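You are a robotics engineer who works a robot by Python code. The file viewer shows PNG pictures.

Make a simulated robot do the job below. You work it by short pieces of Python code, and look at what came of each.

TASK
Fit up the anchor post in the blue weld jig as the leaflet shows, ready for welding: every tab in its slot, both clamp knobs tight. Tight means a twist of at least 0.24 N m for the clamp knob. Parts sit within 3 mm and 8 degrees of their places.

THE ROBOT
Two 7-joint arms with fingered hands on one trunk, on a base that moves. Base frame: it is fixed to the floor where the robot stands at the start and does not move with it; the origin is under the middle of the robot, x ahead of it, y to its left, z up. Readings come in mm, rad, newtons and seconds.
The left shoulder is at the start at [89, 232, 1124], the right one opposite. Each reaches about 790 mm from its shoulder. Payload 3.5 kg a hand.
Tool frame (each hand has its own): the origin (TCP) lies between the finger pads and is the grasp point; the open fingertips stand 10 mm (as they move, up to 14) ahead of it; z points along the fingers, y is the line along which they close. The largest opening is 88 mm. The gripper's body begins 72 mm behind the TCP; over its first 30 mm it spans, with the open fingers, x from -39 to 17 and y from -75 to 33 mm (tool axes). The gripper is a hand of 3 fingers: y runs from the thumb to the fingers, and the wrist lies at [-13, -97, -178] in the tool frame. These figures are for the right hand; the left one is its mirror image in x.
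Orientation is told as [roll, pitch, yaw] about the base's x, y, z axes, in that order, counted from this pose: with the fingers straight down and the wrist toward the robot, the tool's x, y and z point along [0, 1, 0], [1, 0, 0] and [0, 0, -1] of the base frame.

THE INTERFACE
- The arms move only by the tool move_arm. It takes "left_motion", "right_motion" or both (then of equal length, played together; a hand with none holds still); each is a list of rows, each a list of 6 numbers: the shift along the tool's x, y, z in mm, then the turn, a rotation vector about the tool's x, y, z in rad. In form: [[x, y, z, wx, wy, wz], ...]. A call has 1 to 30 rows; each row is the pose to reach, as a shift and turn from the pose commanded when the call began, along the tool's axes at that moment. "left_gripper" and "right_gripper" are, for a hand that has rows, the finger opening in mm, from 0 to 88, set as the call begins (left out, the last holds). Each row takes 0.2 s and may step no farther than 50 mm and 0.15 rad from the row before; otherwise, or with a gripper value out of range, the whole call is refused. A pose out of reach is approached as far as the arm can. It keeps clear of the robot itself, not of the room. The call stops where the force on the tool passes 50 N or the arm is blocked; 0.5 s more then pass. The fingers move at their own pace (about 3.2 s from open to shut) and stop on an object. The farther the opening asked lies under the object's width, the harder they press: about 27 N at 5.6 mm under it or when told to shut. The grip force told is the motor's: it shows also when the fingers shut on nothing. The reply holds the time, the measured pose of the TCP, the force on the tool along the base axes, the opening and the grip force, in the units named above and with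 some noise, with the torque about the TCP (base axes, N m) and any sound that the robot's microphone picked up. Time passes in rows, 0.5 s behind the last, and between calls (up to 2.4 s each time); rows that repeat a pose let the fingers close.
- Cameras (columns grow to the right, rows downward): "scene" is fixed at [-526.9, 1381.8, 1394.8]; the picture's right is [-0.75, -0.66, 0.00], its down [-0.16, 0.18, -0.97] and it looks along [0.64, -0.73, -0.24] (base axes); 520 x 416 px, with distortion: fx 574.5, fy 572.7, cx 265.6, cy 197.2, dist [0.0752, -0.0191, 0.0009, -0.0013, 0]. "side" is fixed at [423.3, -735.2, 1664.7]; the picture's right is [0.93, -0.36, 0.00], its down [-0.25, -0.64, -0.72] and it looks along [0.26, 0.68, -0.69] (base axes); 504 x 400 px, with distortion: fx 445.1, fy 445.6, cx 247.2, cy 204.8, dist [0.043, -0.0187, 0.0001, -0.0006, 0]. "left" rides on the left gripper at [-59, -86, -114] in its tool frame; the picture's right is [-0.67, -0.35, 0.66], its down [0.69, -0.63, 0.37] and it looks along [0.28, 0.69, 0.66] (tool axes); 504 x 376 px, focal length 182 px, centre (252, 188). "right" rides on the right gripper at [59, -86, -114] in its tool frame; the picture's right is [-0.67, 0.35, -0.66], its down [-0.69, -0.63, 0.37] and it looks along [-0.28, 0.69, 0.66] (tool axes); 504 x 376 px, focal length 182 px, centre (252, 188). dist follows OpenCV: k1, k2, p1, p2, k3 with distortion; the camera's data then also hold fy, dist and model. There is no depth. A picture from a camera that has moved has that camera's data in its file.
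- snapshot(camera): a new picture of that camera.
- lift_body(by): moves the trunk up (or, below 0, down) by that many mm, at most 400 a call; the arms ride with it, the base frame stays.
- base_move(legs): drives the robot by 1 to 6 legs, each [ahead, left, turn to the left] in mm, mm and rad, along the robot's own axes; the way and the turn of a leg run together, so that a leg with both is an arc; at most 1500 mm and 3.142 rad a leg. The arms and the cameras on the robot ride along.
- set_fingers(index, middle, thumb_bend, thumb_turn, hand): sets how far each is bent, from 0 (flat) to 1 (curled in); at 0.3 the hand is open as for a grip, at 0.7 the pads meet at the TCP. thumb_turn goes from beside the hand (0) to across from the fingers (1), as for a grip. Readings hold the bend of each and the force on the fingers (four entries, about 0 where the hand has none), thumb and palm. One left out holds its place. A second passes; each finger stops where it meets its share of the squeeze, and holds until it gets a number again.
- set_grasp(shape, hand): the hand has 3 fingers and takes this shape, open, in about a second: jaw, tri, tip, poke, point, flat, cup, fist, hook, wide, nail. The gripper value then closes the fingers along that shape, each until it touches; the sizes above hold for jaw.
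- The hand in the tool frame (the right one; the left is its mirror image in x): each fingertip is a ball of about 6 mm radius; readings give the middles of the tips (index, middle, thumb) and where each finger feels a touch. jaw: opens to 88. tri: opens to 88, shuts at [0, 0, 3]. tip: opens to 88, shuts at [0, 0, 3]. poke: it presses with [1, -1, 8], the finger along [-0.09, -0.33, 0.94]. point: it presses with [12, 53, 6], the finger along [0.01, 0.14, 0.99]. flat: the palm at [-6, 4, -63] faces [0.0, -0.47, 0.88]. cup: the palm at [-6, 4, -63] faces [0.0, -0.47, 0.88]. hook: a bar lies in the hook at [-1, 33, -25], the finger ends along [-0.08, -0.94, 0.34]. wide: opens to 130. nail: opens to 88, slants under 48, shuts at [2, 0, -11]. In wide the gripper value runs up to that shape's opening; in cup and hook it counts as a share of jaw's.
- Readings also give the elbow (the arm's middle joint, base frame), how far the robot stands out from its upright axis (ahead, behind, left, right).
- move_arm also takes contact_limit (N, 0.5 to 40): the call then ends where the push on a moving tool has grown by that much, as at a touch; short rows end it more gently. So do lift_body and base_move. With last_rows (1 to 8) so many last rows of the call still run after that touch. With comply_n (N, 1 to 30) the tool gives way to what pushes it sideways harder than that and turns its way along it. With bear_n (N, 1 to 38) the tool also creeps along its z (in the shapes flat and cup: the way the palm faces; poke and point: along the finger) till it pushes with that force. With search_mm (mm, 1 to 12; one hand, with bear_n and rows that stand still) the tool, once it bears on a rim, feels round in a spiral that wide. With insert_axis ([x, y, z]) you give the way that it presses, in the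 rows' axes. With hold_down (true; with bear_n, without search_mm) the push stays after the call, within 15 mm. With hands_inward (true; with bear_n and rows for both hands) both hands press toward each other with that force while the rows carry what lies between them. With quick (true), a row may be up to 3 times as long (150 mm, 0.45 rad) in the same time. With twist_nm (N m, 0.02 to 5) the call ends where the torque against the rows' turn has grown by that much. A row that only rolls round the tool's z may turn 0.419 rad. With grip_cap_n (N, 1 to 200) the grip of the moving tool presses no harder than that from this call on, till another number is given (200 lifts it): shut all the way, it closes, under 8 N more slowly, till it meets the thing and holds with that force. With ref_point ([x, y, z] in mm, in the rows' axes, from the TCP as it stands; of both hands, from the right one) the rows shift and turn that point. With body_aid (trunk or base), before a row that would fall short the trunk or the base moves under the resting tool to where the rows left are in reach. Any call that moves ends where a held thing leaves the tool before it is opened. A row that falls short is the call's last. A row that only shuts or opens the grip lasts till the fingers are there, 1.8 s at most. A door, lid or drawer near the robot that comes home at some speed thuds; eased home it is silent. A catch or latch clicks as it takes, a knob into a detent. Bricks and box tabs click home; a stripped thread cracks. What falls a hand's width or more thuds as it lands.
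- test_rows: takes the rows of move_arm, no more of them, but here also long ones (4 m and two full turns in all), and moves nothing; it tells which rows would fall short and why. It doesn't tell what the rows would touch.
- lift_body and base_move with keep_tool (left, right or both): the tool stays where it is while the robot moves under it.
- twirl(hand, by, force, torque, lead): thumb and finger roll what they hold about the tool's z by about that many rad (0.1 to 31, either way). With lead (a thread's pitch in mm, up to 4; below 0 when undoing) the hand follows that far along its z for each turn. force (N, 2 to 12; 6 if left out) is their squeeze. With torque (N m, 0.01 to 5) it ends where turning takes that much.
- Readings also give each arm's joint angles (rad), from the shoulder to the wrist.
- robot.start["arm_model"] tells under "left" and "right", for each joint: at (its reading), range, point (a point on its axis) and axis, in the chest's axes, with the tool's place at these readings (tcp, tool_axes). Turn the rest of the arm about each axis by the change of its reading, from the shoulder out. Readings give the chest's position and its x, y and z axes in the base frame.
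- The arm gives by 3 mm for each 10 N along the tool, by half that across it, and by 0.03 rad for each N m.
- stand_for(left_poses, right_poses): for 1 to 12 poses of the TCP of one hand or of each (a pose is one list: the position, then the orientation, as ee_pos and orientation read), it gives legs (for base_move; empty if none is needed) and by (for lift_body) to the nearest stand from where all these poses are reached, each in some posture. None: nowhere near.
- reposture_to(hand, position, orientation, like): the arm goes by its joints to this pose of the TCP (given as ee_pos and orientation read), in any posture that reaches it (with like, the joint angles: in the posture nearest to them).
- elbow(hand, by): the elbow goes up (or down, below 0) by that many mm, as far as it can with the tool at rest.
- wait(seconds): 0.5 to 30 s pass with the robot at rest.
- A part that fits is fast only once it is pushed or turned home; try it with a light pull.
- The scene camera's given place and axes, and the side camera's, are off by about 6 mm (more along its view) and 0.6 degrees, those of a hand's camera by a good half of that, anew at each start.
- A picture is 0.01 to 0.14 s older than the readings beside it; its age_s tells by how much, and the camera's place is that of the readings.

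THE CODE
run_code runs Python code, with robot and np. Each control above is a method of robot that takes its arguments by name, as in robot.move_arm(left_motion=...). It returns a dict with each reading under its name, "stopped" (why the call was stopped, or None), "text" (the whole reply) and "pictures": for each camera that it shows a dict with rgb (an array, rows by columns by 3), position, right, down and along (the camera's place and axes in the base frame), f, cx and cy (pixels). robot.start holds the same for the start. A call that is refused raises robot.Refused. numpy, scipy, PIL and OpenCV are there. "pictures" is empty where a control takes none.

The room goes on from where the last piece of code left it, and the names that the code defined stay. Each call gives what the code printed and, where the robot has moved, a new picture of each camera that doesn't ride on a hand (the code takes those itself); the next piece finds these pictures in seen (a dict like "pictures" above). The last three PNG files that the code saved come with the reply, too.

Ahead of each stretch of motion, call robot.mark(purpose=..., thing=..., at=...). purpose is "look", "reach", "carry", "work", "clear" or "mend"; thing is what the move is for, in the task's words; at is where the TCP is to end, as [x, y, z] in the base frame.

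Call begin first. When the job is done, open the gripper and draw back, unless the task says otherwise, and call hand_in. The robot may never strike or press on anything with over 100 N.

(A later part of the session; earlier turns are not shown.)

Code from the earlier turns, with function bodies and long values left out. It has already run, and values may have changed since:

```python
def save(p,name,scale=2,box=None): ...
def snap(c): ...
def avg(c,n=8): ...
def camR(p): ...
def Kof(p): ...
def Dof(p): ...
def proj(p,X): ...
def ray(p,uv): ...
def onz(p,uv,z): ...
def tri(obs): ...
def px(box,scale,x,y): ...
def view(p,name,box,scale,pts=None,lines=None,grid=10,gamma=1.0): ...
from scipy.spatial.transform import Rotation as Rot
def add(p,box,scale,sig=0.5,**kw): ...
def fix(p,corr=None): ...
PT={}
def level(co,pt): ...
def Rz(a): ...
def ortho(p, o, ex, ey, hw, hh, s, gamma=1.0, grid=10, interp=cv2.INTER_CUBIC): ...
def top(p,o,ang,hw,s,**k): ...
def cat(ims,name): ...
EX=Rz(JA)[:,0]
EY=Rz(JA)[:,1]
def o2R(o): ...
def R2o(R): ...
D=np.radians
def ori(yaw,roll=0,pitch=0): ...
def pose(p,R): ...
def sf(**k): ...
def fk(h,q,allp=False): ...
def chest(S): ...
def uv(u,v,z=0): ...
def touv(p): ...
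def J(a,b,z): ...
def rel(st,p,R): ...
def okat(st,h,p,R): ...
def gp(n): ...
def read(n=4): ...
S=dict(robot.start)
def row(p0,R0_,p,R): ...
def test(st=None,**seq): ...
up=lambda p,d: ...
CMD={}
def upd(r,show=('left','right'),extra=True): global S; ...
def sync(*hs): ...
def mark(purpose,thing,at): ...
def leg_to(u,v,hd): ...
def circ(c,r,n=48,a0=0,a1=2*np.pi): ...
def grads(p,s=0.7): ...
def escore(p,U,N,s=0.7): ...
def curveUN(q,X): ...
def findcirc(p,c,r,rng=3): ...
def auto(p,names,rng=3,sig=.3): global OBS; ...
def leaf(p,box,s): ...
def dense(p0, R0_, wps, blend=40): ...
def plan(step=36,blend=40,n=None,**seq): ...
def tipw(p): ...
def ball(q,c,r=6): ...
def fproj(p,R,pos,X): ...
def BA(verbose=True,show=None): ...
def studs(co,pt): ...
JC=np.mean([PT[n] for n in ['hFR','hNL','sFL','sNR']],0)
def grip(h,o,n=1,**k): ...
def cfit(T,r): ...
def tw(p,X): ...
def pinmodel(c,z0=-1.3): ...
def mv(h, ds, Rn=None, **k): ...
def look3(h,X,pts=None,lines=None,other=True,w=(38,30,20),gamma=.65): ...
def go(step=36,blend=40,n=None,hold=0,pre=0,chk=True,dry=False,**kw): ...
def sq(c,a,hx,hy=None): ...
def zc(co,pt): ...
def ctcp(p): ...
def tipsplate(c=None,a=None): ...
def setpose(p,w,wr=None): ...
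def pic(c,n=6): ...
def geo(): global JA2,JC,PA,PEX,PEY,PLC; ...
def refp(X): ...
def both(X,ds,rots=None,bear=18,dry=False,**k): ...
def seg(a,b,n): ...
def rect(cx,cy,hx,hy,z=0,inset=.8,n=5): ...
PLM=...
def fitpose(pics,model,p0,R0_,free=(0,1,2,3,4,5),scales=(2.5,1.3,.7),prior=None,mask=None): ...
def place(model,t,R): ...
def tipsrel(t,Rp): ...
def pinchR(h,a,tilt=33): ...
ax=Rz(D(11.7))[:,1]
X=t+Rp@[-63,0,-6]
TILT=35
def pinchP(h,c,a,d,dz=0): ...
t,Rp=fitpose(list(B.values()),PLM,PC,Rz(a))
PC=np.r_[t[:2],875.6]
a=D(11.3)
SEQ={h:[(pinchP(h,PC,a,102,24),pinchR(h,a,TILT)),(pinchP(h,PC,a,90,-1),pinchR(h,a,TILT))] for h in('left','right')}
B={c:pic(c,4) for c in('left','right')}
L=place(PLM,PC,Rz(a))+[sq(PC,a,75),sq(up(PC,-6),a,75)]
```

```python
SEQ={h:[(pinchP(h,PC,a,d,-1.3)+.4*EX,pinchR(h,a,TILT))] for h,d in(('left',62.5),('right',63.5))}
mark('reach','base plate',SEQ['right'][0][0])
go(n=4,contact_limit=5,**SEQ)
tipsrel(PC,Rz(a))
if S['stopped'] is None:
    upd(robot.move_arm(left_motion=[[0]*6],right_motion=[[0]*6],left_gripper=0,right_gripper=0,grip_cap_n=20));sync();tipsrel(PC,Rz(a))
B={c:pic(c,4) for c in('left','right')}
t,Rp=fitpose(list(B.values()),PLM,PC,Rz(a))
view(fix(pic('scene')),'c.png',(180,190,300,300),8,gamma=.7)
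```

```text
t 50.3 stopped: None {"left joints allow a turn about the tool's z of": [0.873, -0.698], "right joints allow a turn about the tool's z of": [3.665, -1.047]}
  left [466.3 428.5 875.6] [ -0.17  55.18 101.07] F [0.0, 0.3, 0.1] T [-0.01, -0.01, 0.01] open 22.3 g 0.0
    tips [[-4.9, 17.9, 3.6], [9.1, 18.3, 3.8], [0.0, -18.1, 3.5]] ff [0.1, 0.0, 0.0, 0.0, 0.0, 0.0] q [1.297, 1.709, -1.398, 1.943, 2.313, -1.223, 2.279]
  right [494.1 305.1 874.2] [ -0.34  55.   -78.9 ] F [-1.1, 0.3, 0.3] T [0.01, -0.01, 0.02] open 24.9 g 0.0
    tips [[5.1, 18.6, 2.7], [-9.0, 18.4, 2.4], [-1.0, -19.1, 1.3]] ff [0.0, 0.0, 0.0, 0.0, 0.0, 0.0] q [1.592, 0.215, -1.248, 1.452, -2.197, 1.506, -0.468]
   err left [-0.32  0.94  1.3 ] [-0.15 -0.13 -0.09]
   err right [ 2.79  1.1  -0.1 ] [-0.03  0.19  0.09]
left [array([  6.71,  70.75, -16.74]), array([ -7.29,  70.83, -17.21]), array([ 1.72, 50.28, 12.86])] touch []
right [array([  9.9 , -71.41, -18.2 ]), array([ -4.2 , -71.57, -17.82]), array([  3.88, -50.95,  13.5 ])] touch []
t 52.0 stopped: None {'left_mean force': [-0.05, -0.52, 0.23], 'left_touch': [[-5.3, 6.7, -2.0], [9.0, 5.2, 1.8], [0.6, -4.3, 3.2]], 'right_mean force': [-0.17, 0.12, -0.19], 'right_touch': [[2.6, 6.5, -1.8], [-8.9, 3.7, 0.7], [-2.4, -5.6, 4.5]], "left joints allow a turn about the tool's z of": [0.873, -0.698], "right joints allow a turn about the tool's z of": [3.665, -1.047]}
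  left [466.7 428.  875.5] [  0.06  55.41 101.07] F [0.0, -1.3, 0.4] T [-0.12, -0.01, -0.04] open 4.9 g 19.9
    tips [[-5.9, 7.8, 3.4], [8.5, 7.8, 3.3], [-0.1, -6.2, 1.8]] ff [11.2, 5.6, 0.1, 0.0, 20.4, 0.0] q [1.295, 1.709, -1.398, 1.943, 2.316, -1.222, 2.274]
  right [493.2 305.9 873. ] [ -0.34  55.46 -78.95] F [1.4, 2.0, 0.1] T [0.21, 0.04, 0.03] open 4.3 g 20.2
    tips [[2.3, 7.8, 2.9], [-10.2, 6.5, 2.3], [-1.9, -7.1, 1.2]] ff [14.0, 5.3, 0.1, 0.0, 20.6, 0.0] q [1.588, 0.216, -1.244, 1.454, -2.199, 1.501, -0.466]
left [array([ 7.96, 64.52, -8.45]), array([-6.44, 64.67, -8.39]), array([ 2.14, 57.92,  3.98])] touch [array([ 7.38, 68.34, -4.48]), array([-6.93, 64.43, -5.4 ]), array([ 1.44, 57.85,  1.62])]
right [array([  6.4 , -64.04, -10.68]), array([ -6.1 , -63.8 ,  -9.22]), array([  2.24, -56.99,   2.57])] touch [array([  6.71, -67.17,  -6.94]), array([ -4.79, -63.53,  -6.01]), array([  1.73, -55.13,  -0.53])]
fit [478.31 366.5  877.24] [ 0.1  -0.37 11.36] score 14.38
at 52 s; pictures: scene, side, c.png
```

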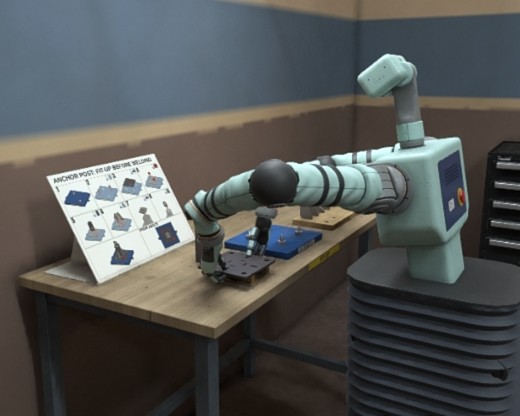

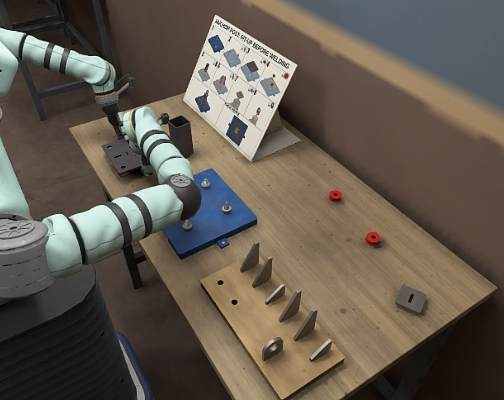

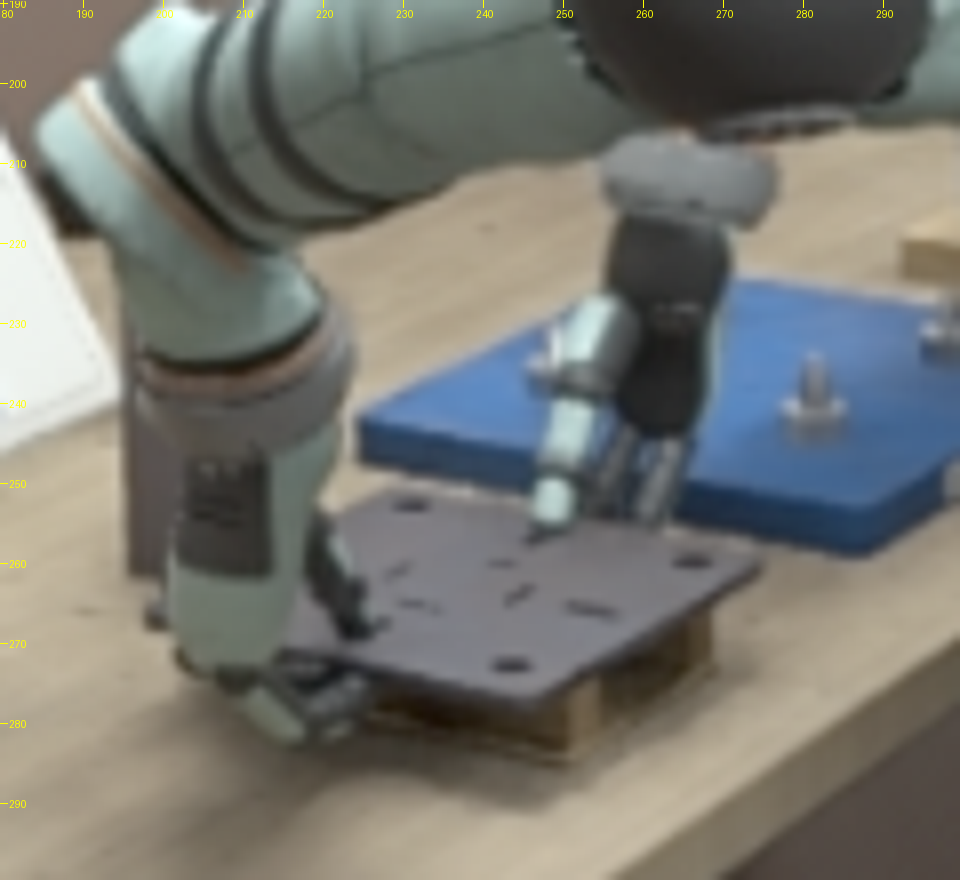

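```python
def rigid(t0,R0_,wps):
    return {h:[(tt+RR_@R0_.T@(CMD[h][0]-t0),RR_@R0_.T@CMD[h][1]) for tt,RR_ in wps] for h in('left','right')}
mark('carry','base plate',J(0,-63,876))
go(n=4,hold=2,**rigid(t,Rp,[(up(t,22),Rp)]))
B={c:pic(c,4) for c in('left','right')}
t,Rp=fitpose(list(B.values()),PLM,up(t,20),Rp);tipsrel(t,Rp)
```

```text
t 54.1 stopped: None {'left_mean force': [0.25, -1.52, -5.28], 'left_touch': [[-1.4, 8.5, -1.7], [9.4, 6.0, 0.8], [3.0, -3.3, 2.7]], 'right_mean force': [-0.34, 1.75, -4.73], 'right_touch': [[4.3, 5.1, -1.2], [-9.5, 3.4, 0.8], [-2.0, -4.9, 3.9]], "left joints allow a turn about the tool's z of": [0.873, -0.698], "right joints allow a turn about the tool's z of": [3.665, -1.047]}
  left [466.2 426.8 896.4] [ -0.23  55.41 100.84] F [0.4, -2.5, -5.1] T [-0.17, -0.03, 0.01] open 5.3 g 19.5
    tips [[-0.3, 9.3, 2.8], [9.0, 9.2, 3.1], [1.1, -4.9, 1.3]] ff [14.2, 7.7, 0.0, 0.0, 19.0, 0.0] q [1.33, 1.737, -1.375, 1.96, 2.36, -1.279, 2.306]
  right [490.9 305.  895.9] [ -0.46  55.46 -78.95] F [-0.3, 2.1, -4.4] T [0.21, 0.08, 0.03] open 3.5 g 19.9
    tips [[4.5, 6.4, 3.3], [-9.3, 6.7, 2.5], [-0.7, -7.6, 1.3]] ff [14.8, 6.6, 0.0, 0.1, 20.0, 0.0] q [1.627, 0.236, -1.223, 1.484, -2.176, 1.534, -0.459]
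   err left [-0.5 -1.2 -1.1] [ 0.03 -0.16  0.01]
   err right [-2.3 -0.9  0.9] [-0.01  0.06  0.09]
fit [476.99 366.15 898.94] [-0.55  0.31 11.43] score 14.31
left [array([  1.85,  64.67, -11.15]), array([ -7.45,  64.43, -11.32]), array([ 0.3 , 57.73,  1.31])] touch [array([ 2.94, 67.88, -7.9 ]), array([-7.88, 64.47, -7.38]), array([-1.58, 57.52, -0.82])]
right [array([  6.03, -63.51, -10.79]), array([ -7.77, -64.34, -10.6 ]), array([  0.82, -57.34,   1.93])] touch [array([  5.83, -66.51,  -7.19]), array([ -7.97, -63.9 ,  -6.91]), array([ -0.47, -56.69,  -1.76])]
at 54 s; pictures: scene, side
```

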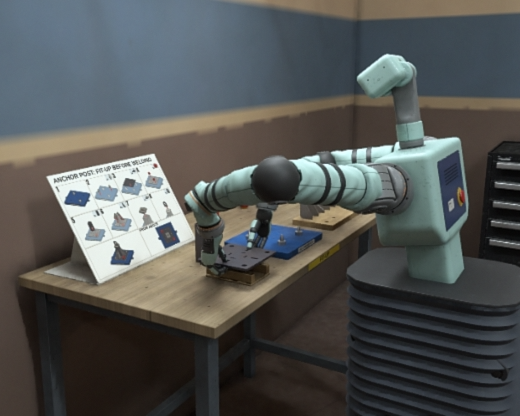

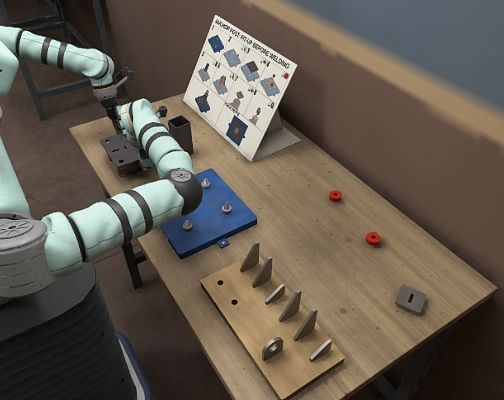

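```python
RJ=Rz(JA2);u0,v0,_=touv(t)
go(step=26,blend=22,hold=1,**rigid(t,Rp,[(uv(u0,v0-25,927),RJ),(uv(u0+6,100,927),RJ),(np.r_[JC[:2],925],RJ),(np.r_[JC[:2],904],RJ)]))
B={c:pic(c,4) for c in('left','right')}
t,Rp=fitpose(list(B.values()),PLM,np.r_[JC[:2],904],RJ);tipsrel(t,Rp);print(JC)
def Jp(a,b,z): return np.r_[(JC+RJ@[a,b,0])[:2],z]
L=place(PLM,t,Rp)+[sq(JC,JA2,110,120),circ(Jp(56,-56,892),2),circ(Jp(-56,56,892),2),circ(Jp(56,56,886),4),circ(Jp(-56,-56,886),4)]
view(fix(B['left']),'a.png',(150,80,504,376),3.5,lines=L,grid=20,gamma=.7)
view(fix(B['right']),'b.png',(0,80,354,376),3.5,lines=L,grid=20,gamma=.7)
```

```text
t 57.4 stopped: None {'left_touch': [[-7.3, 8.0, -2.6], [9.0, 5.6, 1.5], [-0.2, -4.7, 4.7]], 'right_touch': [[7.6, 3.8, 0.0], [-8.7, 5.1, 1.4], [1.9, -3.6, 1.8]], "left joints allow a turn about the tool's z of": [6.283, -0.524], "right joints allow a turn about the tool's z of": [6.283, -4.887]}
  left [579.  149.  899.6] [ -0.4   54.77 101.53] F [1.4, -4.6, -3.4] T [-0.22, -0.01, 0.01] open 4.7 g 19.6
    tips [[-7.7, 7.7, 2.8], [9.6, 9.0, 4.0], [-1.2, -4.9, 1.9]] ff [14.8, 8.9, 0.0, 0.0, 24.3, 0.0] q [1.897, 0.934, -1.754, 1.857, 2.14, -1.019, 3.019]
  right [604.2  27.7 901. ] [  0.46  55.98 -77.64] F [-0.5, 4.7, -7.0] T [0.1, 0.0, 0.0] open 3.4 g 19.8
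    tips [[7.9, 5.8, 2.6], [-9.3, 6.7, 2.5], [1.1, -6.4, 0.8]] ff [12.0, 8.6, 0.0, 0.0, 19.8, 0.0] q [1.342, 1.084, -1.091, 1.918, -1.95, 1.51, -0.927]
   err left [ 2.88 -1.9  -2.46] [0.03 0.21 0.18]
   err right [ 2.   -1.7   0.64] [ 0.01 -0.21 -0.09]
fit [592.43  88.77 903.72] [-1.74 -4.28 11.62] score 14.16
left [array([  5.78,  64.23, -10.51]), array([-11.59,  63.95, -11.05]), array([ 0.09, 57.34,  0.52])] touch [array([ 5.57, 68.73, -7.48]), array([-10.7 ,  63.9 ,  -6.88]), array([-1.02, 55.21, -1.25])]
right [array([  6.48, -62.92, -11.37]), array([-10.73, -63.63, -10.87]), array([  0.44, -57.98,   0.36])] touch [array([  6.4 , -64.05,  -8.28]), array([ -9.99, -63.7 ,  -8.98]), array([  1.04, -58.62,  -2.59])]
[587.59  90.36 859.6 ]
at 57 s; pictures: scene, side, a.png, b.png
```

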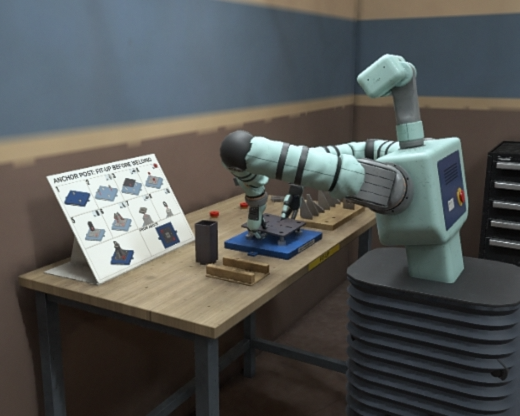

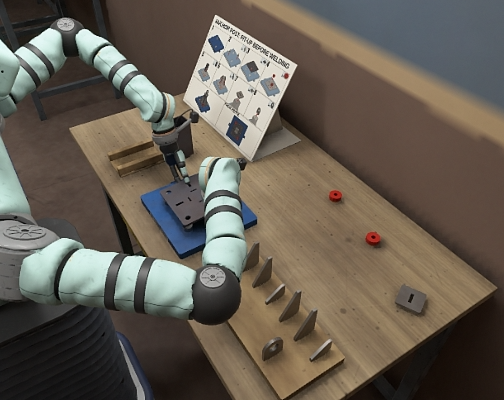

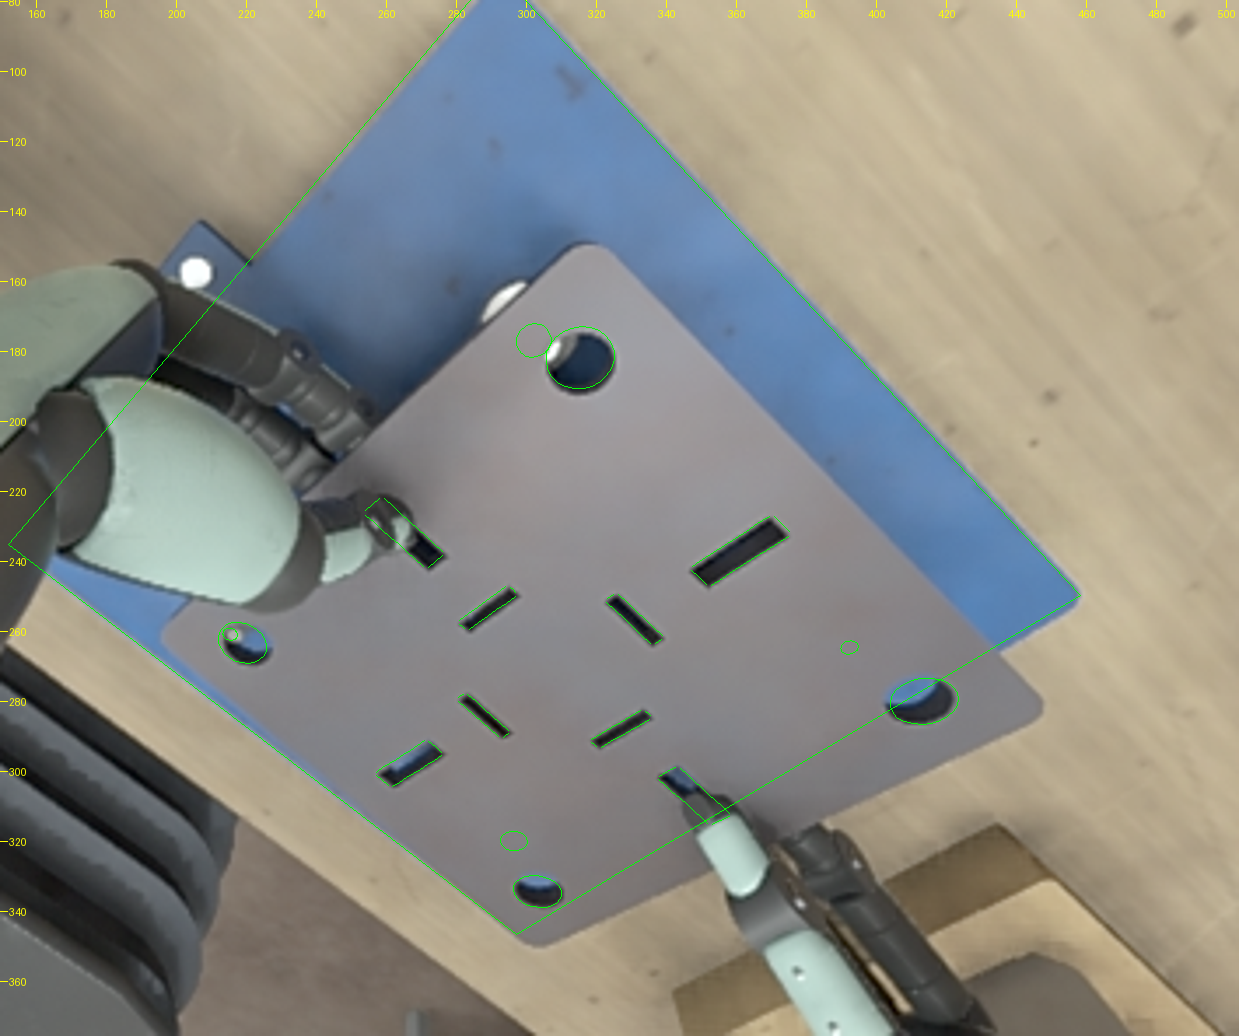

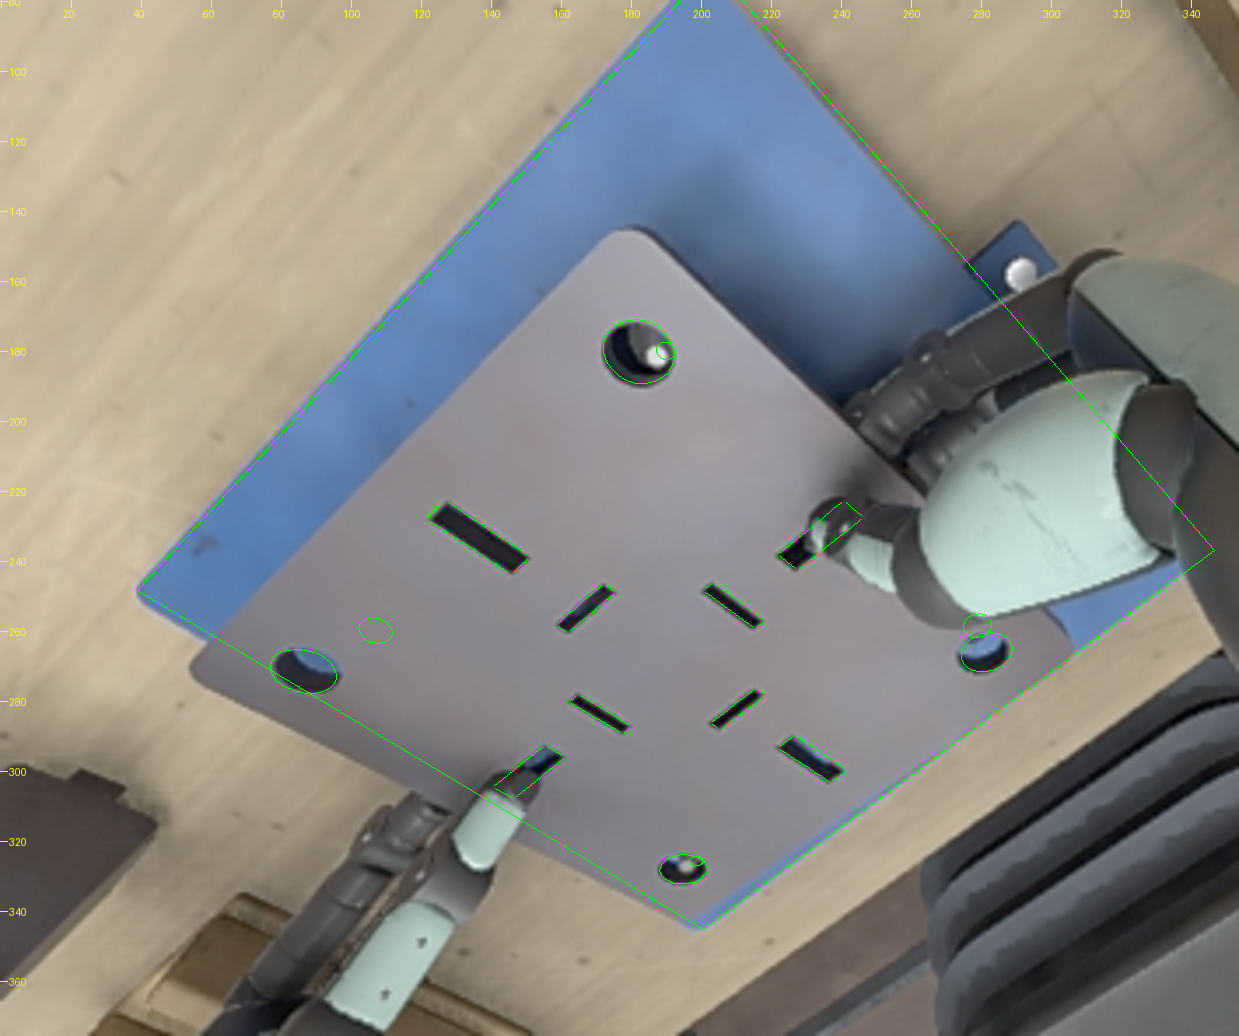

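```python
JM=[seg([110,-110,0],[110,110,0],40),seg([-100,120,0],[100,120,0],40),seg([-100,-120,0],[100,-120,0],40),seg([-110,-110,0],[-110,110,0],40),circ([56,-56,32.3],2,12),circ([-56,56,32.3],2,12)]
tj,Rj=fitpose(list(B.values()),JM,JC,RJ,free=(0,1,5),scales=(1.3,.7))
Rl=Rj@Rot.from_euler('y',D(-1)).as_matrix()
go(n=6,hold=1,blend=3,contact_limit=9,**rigid(t,Rp,[(np.r_[tj[:2],901],Rl),(np.r_[tj[:2],892.5],Rl)]))
B={c:pic(c,4) for c in('left','right')}
t,Rp=fitpose(list(B.values()),PLM,np.r_[JC[:2],893],RJ);tipsrel(t,Rp)
tj,Rj=fitpose(list(B.values()),JM,JC,RJ,free=(0,1,5),scales=(1.3,.7))
view(fix(B['left']),'a.png',(150,80,504,376),3,grid=20,gamma=.7)
view(fix(B['right']),'b.png',(0,80,354,376),3,grid=20,gamma=.7)
```

```text
fit [587.76  92.96 859.6 ] [ 0.    0.   12.05] score 6.44
t 59.3 stopped: None {'left_touch': [[-9.8, 8.5, -2.3], [9.1, 5.7, 1.0], [0.0, -4.8, 5.7]], 'right_touch': [[6.3, 4.7, 0.2], [-8.2, 3.8, 0.8], [0.9, -4.8, 3.4]], "left joints allow a turn about the tool's z of": [6.283, -0.524], "right joints allow a turn about the tool's z of": [6.283, -5.061]}
  left [572.8 152.  890.1] [  5.21  52.77 106.74] F [-0.2, -5.0, -4.1] T [-0.34, 0.0, -0.01] open 3.8 g 20.2
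    tips [[-9.1, 7.8, 2.8], [10.4, 8.9, 3.6], [-2.2, -6.0, 2.4]] ff [16.4, 8.9, 0.0, 0.0, 26.3, 0.0] q [1.936, 0.909, -1.827, 1.829, 2.232, -1.016, 2.978]
  right [599.   30.2 888.5] [ -5.56  57.41 -81.99] F [-0.3, 2.3, -5.9] T [0.14, -0.02, 0.01] open 4.3 g 20.1
    tips [[6.3, 6.7, 3.7], [-8.3, 7.6, 2.5], [1.2, -7.0, 1.5]] ff [12.4, 8.8, 0.1, 0.1, 20.3, 0.0] q [1.316, 1.054, -1.096, 1.876, -1.908, 1.504, -0.963]
   err left [-0.8  -1.12 -0.22] [0.11 0.14 0.17]
   err right [-0.85 -1.86  0.56] [-0.2  -0.06  0.17]
fit [588.31  91.84 892.65] [ 0.05  1.17 11.38] score 14.32
left [array([  5.48,  64.68, -10.89]), array([-14.05,  64.3 , -11.58]), array([-0.85, 56.56,  0.6 ])] touch [array([ 6.18, 69.19, -8.41]), array([-12.61,  64.48,  -7.5 ]), array([-3.11, 54.6 , -2.27])]
right [array([  4.47, -62.89, -11.96]), array([-10.09, -64.72, -11.61]), array([ -0.35, -57.48,   0.93])] touch [array([  4.63, -64.76,  -8.39]), array([ -9.87, -64.1 ,  -7.49]), array([ -0.75, -57.07,  -1.94])]
fit [586.61  92.82 859.6 ] [ 0.    0.   12.13] score 5.87
at 59 s; pictures: scene, side, a.png, b.png
```

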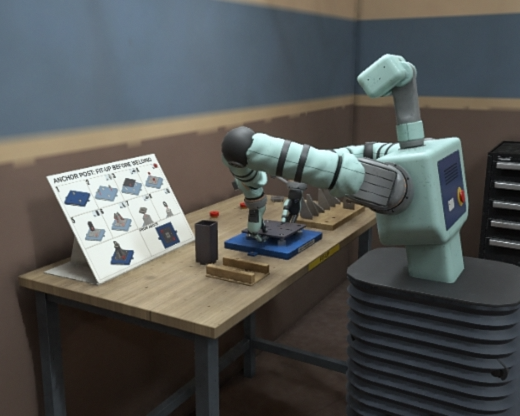

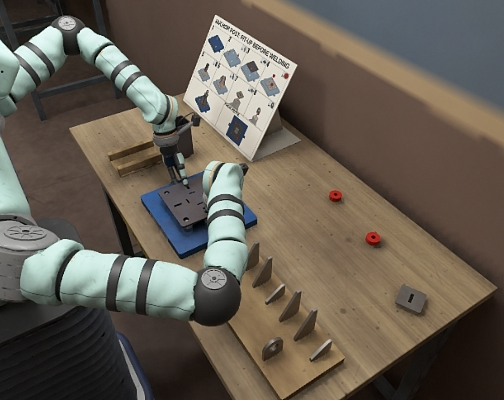

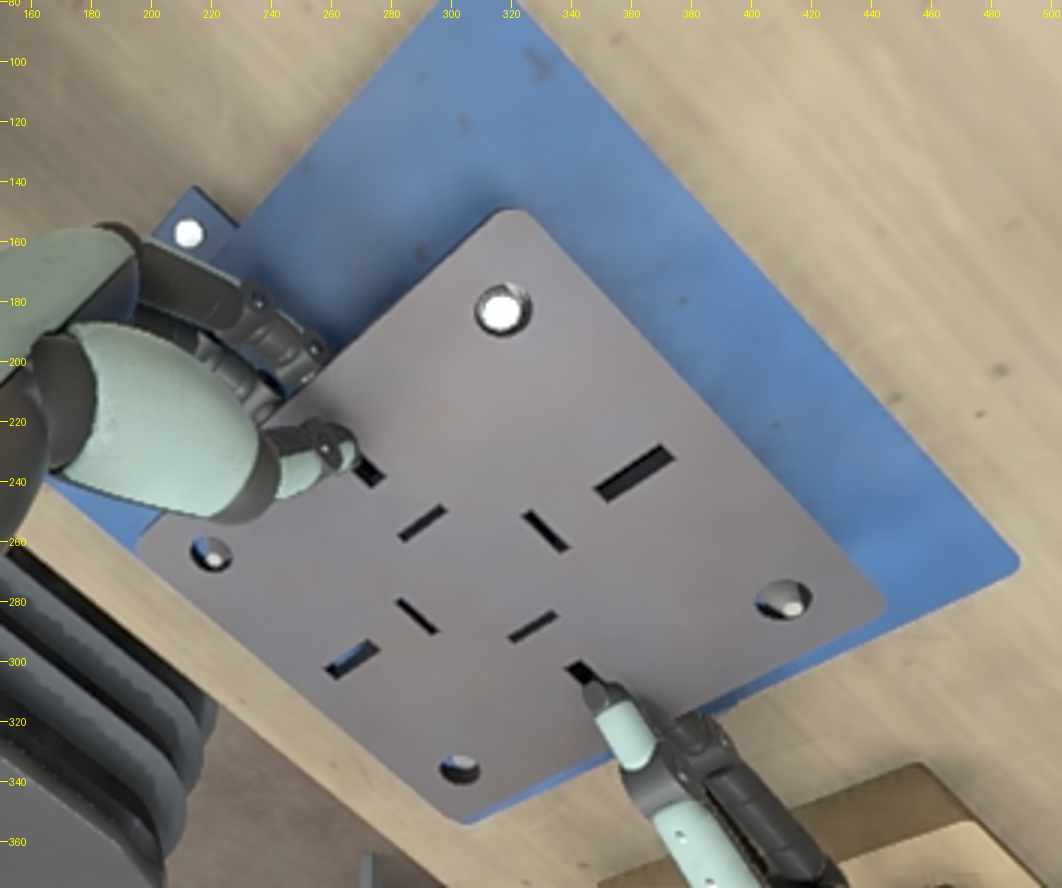

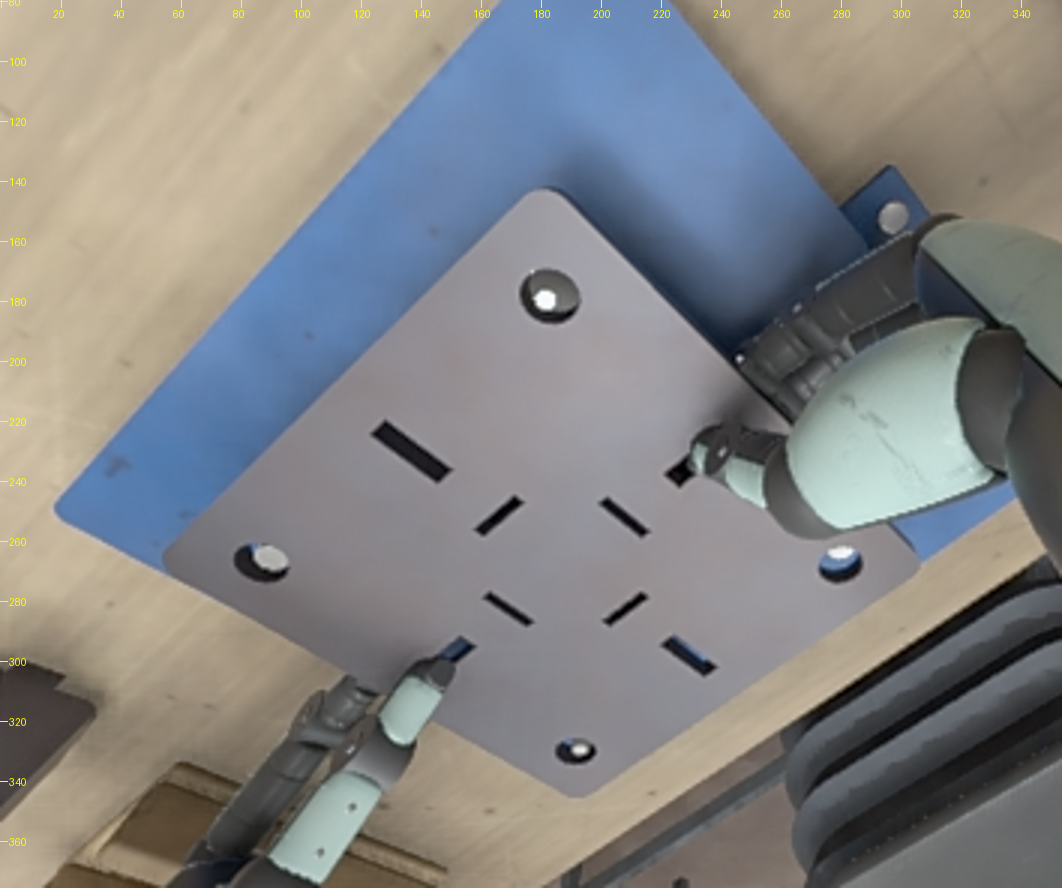

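```python
for nm,(uL,uR) in dict(FR=((793,608),(545,299)),NL=((214,558),(581,748)),FL=((501,312),(271,557))).items():
    X,e=tri([(fix(B['left']),px((150,80),3,*uL)),(fix(B['right']),px((0,80),3,*uR))]);print(nm,Rp.T@(X-t),e)
Rl=Rz(D(11.9))@Rot.from_euler('y',D(.4)).as_matrix()
go(n=6,hold=1,contact_limit=8,**rigid(t,Rp,[(np.r_[t[:2]+[-.3,.2],889],Rl),(np.r_[t[:2]+[-.3,.2],878],Rl)]))
B={c:pic(c,4) for c in('left','right')}
t,Rp=fitpose(list(B.values()),PLM,np.r_[JC[:2],S['right_ee_pos'][2]+3.5],RJ);tipsrel(t,Rp)
view(fix(B['left']),'a.png',(150,80,504,376),3,grid=20,gamma=.7)
view(fix(pic('scene')),'c.png',(215,180,335,270),8,gamma=.7)
```

```text
FR [ 55.64 -55.55   2.63] [array([ 1. , -0.5]), array([0.9, 0.9])]
NL [-55.7  53.7   0.2] [array([ 0.2, -0.3]), array([0.1, 0.3])]
FL [54.58 54.43 -1.97] [array([ 0.9, -0.8]), array([0.9, 0.6])]
t 61.1 stopped: stopped in row 6 (right hand): the force on the tool changed by as much as was asked; the commanded pose now lies on the row's line, as far along as the tool got {'left_touch': [[-5.6, 9.2, -2.5], [10.8, 5.2, 0.5], [0.1, -5.4, 5.0]], 'right_touch': [[8.2, 4.0, -0.8], [-8.2, 2.3, 1.0], [2.2, -6.1, 4.1]], "left joints allow a turn about the tool's z of": [6.283, -0.524], "right joints allow a turn about the tool's z of": [6.283, -4.887], 'stopped in row 6 (right hand)': "the force on the tool changed by as much as was asked; the commanded pose now lies on the row's line, as far along as the tool got"}
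  left [573.7 154.6 879.4] [  3.78  53.11 106.17] F [2.9, -3.9, -4.1] T [-0.31, -0.08, 0.01] open 3.8 g 19.9
    tips [[-5.0, 8.5, 2.8], [11.2, 7.3, 3.0], [-0.3, -5.1, 2.6]] ff [14.9, 10.6, 0.0, 0.0, 26.0, 0.1] q [1.962, 0.892, -1.899, 1.834, 2.211, -0.929, 2.953]
  right [597.4  31.5 879.2] [ -4.41  57.3  -80.84] F [-2.4, 0.2, -0.9] T [0.02, 0.07, -0.01] open 4.1 g 19.8
    tips [[8.6, 5.7, 2.2], [-8.4, 5.9, 3.5], [3.4, -7.2, 0.9]] ff [13.4, 13.7, 0.1, 0.0, 21.2, 0.0] q [1.302, 1.047, -1.105, 1.878, -1.927, 1.484, -0.962]
   err left [1.71 2.54 4.05] [-0.19 -0.17  0.05]
   err right [-1.92  0.99  5.31] [-0.12  0.13 -0.34]
fit [587.42  93.62 882.96] [-0.25  2.33 12.28] score 12.47
left [array([  4.67,  65.48, -11.77]), array([-11.51,  64.35, -10.95]), array([ 0.08, 57.38, -0.8 ])] touch [array([ 5.2 , 70.14, -9.14]), array([-11.13,  65.09,  -7.77]), array([-0.28, 55.27, -2.01])]
right [array([  5.31, -63.91, -10.17]), array([-11.7 , -63.1 , -11.02]), array([  0.06, -58.15,   1.43])] touch [array([  4.93, -65.54,  -7.12]), array([-11.49, -63.28,  -6.64]), array([ -1.16, -56.05,  -1.22])]
at 61 s; pictures: scene, side, a.png, c.png
```

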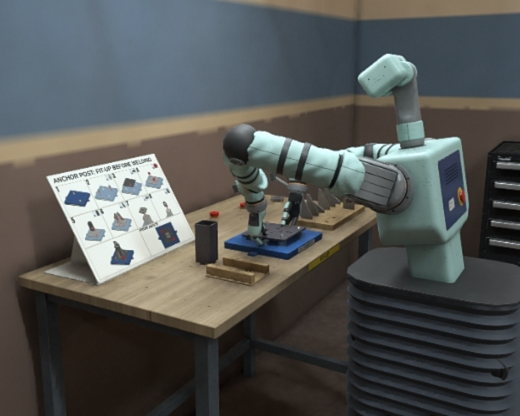

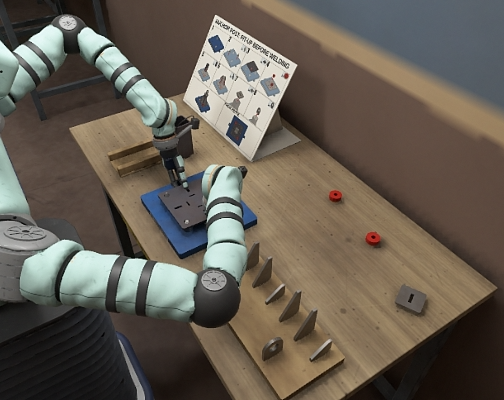

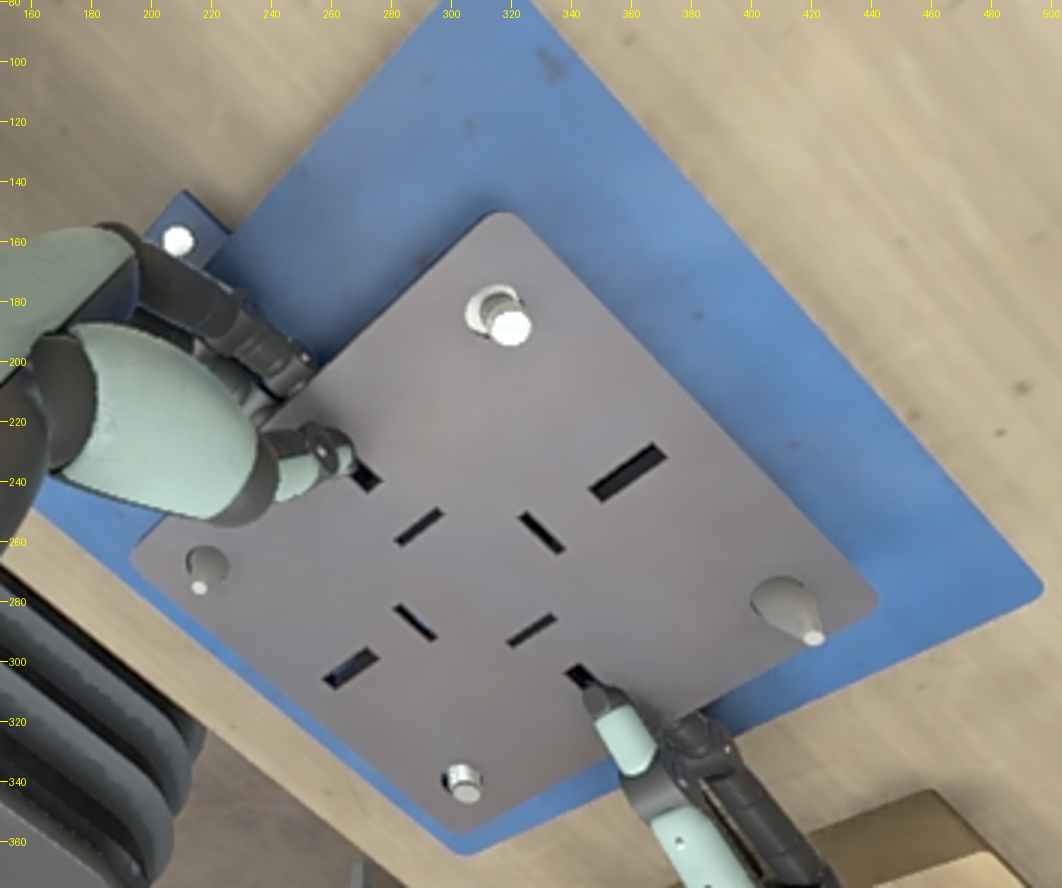

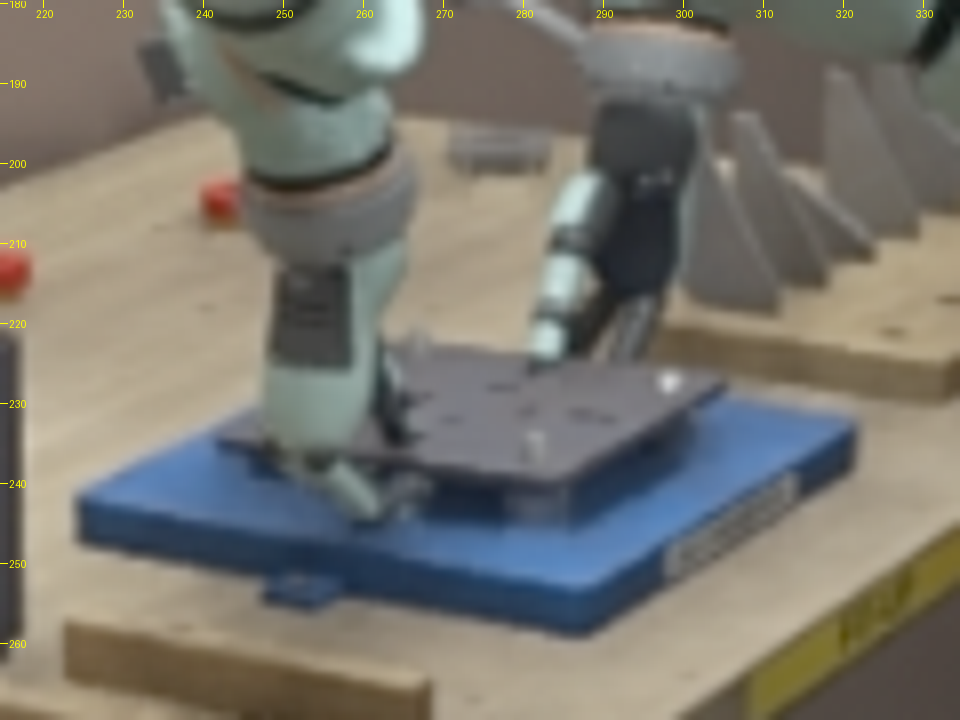

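```python
mark('clear','base plate',S['right_ee_pos']-34*EY+[0,0,4])
m={}
for h,s in(('left',1),('right',-1)):
    p,Rc=CMD[h];m[h+'_motion']=[row(p,Rc,p+s*d*EY+[0,0,z],Rc) for d,z in[(0,.8),(.5,1.6),(2,2),(5,2.2),(9,2.2),(13,2.2),(18,2.4),(26,3),(34,4)]]
upd(robot.move_arm(**m,left_gripper=14,right_gripper=14));sync()
B={c:pic(c,5) for c in('left','right')}
t,Rp=fitpose(list(B.values()),PLM,np.r_[t[:2],877.6],RJ);tipsrel(t,Rp)
tj,Rj=fitpose(list(B.values()),JM,JC,RJ,free=(0,1,2,5),scales=(1.3,.7))
view(fix(B['left']),'a.png',(150,80,504,376),3,grid=20,gamma=.7)
view(fix(pic('scene')),'c.png',(215,180,335,270),8,gamma=.7,lines=[sq(up(JC,18),JA2,75)])
```

```text
t 65.1 stopped: None {'left_touch': [None, [13.1, 31.3, 0.4], None], 'right_touch': [None, [-11.6, 31.0, -1.8], None], "left joints allow a turn about the tool's z of": [6.283, -0.524], "right joints allow a turn about the tool's z of": [6.283, -4.887]}
  left [564.9 189.7 883.7] [  3.78  52.6  106.05] F [0.8, -0.5, 2.8] T [0.05, 0.08, -0.01] open 12.2 g 0.0
    tips [[-6.0, 10.9, 3.0], [12.5, 14.7, 2.6], [0.3, -11.4, 1.9]] ff [0.0, 2.1, 0.1, 0.0, 0.0, 0.1] q [1.951, 0.991, -1.906, 1.871, 2.224, -0.962, 2.896]
  right [606.3  -1.2 885.3] [ -4.07  57.24 -80.5 ] F [0.5, 1.1, 3.4] T [-0.02, 0.02, -0.03] open 15.2 g 0.0
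    tips [[9.4, 10.7, 3.6], [-10.0, 13.2, 2.9], [2.7, -11.9, 2.4]] ff [0.1, 2.6, 0.1, 0.0, 0.1, 0.0] q [1.276, 1.138, -1.087, 1.881, -1.876, 1.485, -1.049]
fit [587.78  90.65 879.58] [-0.06 -0.23 12.2 ] score 13.81
left [array([  4.05, 105.96,  -6.5 ]), array([-14.59, 108.31,  -8.46]), array([-1.24, 93.21, 12.14])] touch [None, array([-15.89, 120.13, -20.27]), None]
right [array([  7.68, -96.32,  -5.72]), array([-11.75, -98.5 ,  -6.63]), array([  1.68, -85.22,  14.22])] touch [None, array([ -13.71, -112.09,  -19.  ]), None]
fit [587.83  91.72 860.76] [ 0.    0.   12.22] score 8.79
at 65 s; pictures: scene, side, a.png, c.png
```

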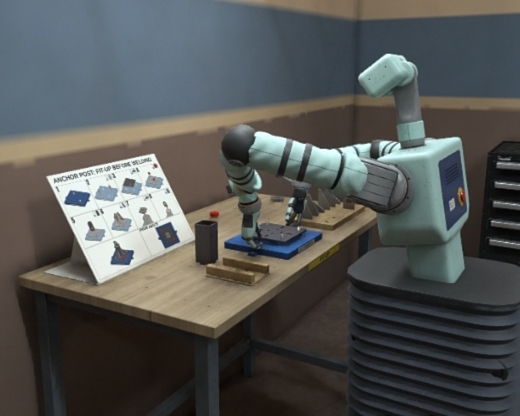

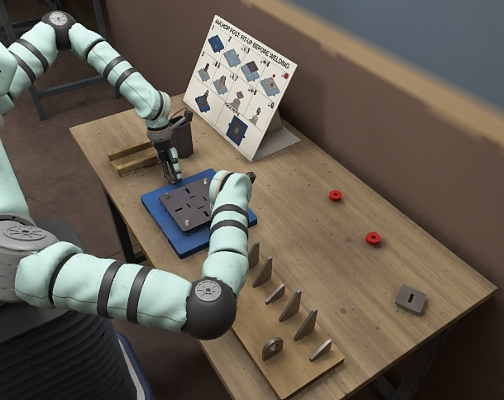

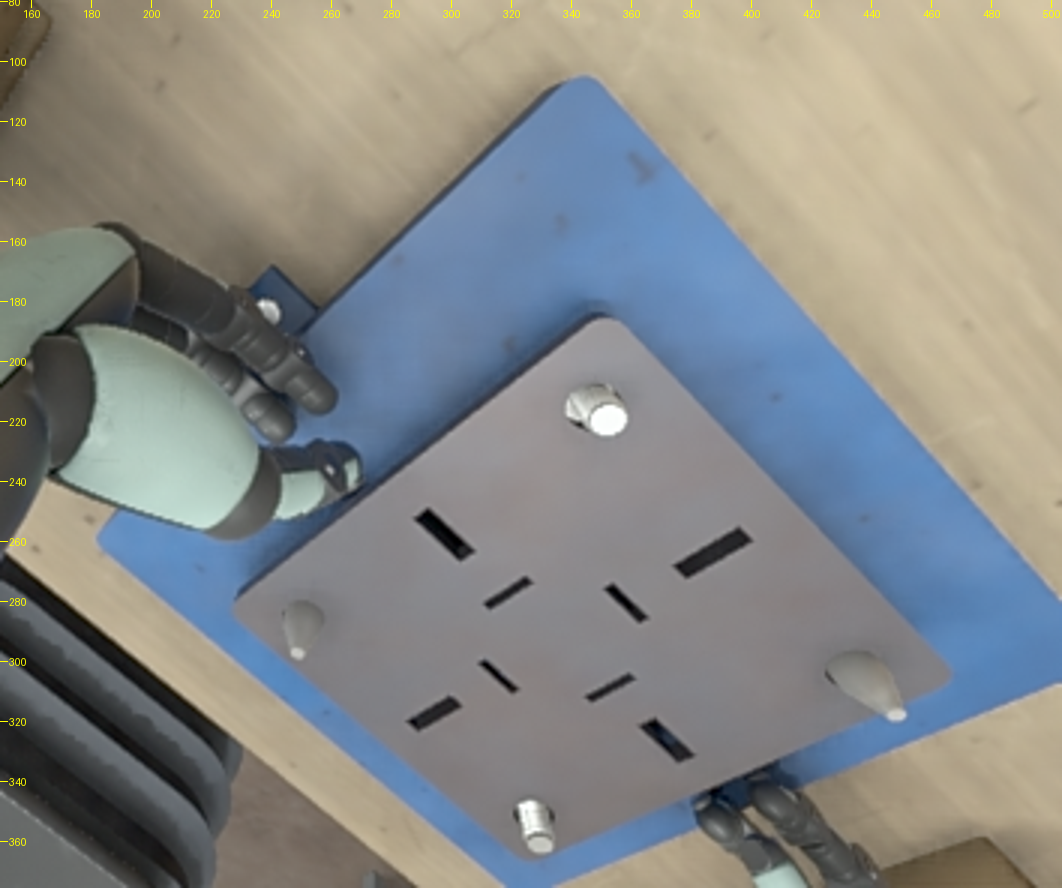

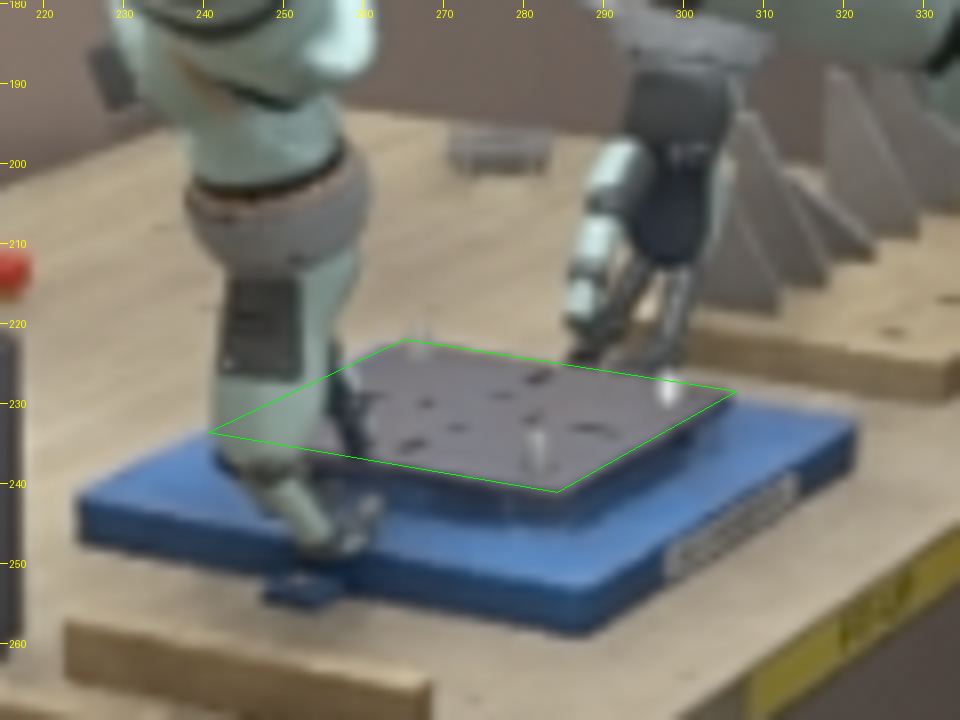

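```python
PLT=np.array([587.7,90.8,877.8]);JA2=D(12.15);RJ=Rz(JA2)
pl_,Rl_=CMD['left'];pr_,Rr_=CMD['right']
SEQ=dict(left=[(pl_+6*EY+[0,0,45],Rl_),(uv(558,275,1130),ori(19))],right=[(pr_-6*EY+[0,0,60],Rr_),(uv(645,-235,1110),ori(12))])
mark('reach','clamp knob',PT['k2'])
go(step=36,left_gripper=68,right_gripper=48,**SEQ)
r=upd(robot.lift_body(by=-110),extra=False);sync()
print(S['chest position'],S['chest axes'],S['trunk travel left (down, up)'],S['stands out'])
```

```text
t 70.0 stopped: None {"left joints allow a turn about the tool's z of": [1.396, -1.396], "right joints allow a turn about the tool's z of": [2.618, -0.349]}
  left [ 488.3  383.2 1130.9] [ 0.23 -0.23 19.02] F [-0.4, 0.1, -0.9] T [0.01, -0.01, 0.01] open 66.8 g 0.1
    tips [[-5.1, 39.8, 3.6], [8.9, 39.7, 3.5], [-0.1, -40.9, 1.7]] ff [0.0, 0.0, 0.1, 0.0, 0.1, 0.1] q [2.367, 1.707, -1.628, 2.196, 2.101, -1.682, 1.614]
  right [ 678.5  -96.6 1106. ] [-0.06 -0.06 11.97] F [0.2, 0.1, -0.4] T [-0.04, 0.02, -0.01] open 47.5 g 0.1
    tips [[5.3, 29.4, 3.1], [-9.0, 30.0, 2.9], [1.1, -30.6, 2.3]] ff [0.1, 0.0, 0.0, 0.0, 0.0, 0.0] q [1.925, 1.424, -1.265, 1.927, -2.166, 1.623, -2.646]
   err left [-1.   -0.95  0.9 ] [ 0.29 -0.14  0.02]
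   err right [-1.1   0.35 -4.  ] [-0.04 -0.07 -0.03]
t 72.0 stopped: None {}
  left [ 487.8  382.4 1022. ] [ 0.29 -0.4  19.08] F [0.5, 0.8, -0.2] T [-0.02, 0.01, 0.0] open 66.8 g 0.1
  right [ 675.8  -97.6 1001. ] [ 0.34 -0.17 12.15] F [-0.3, 0.1, -0.3] T [0.0, -0.03, 0.0] open 47.5 g 0.0
[186.6, 38.8, 979.3] [[0.9099, 0.1894, -0.369], [-0.2038, 0.979, -0.0001], [0.3612, 0.0753, 0.9294]] [-77.0, 378.0] [591.0, 260.0, 573.0, 542.0]
at 72 s; pictures: scene, side
```

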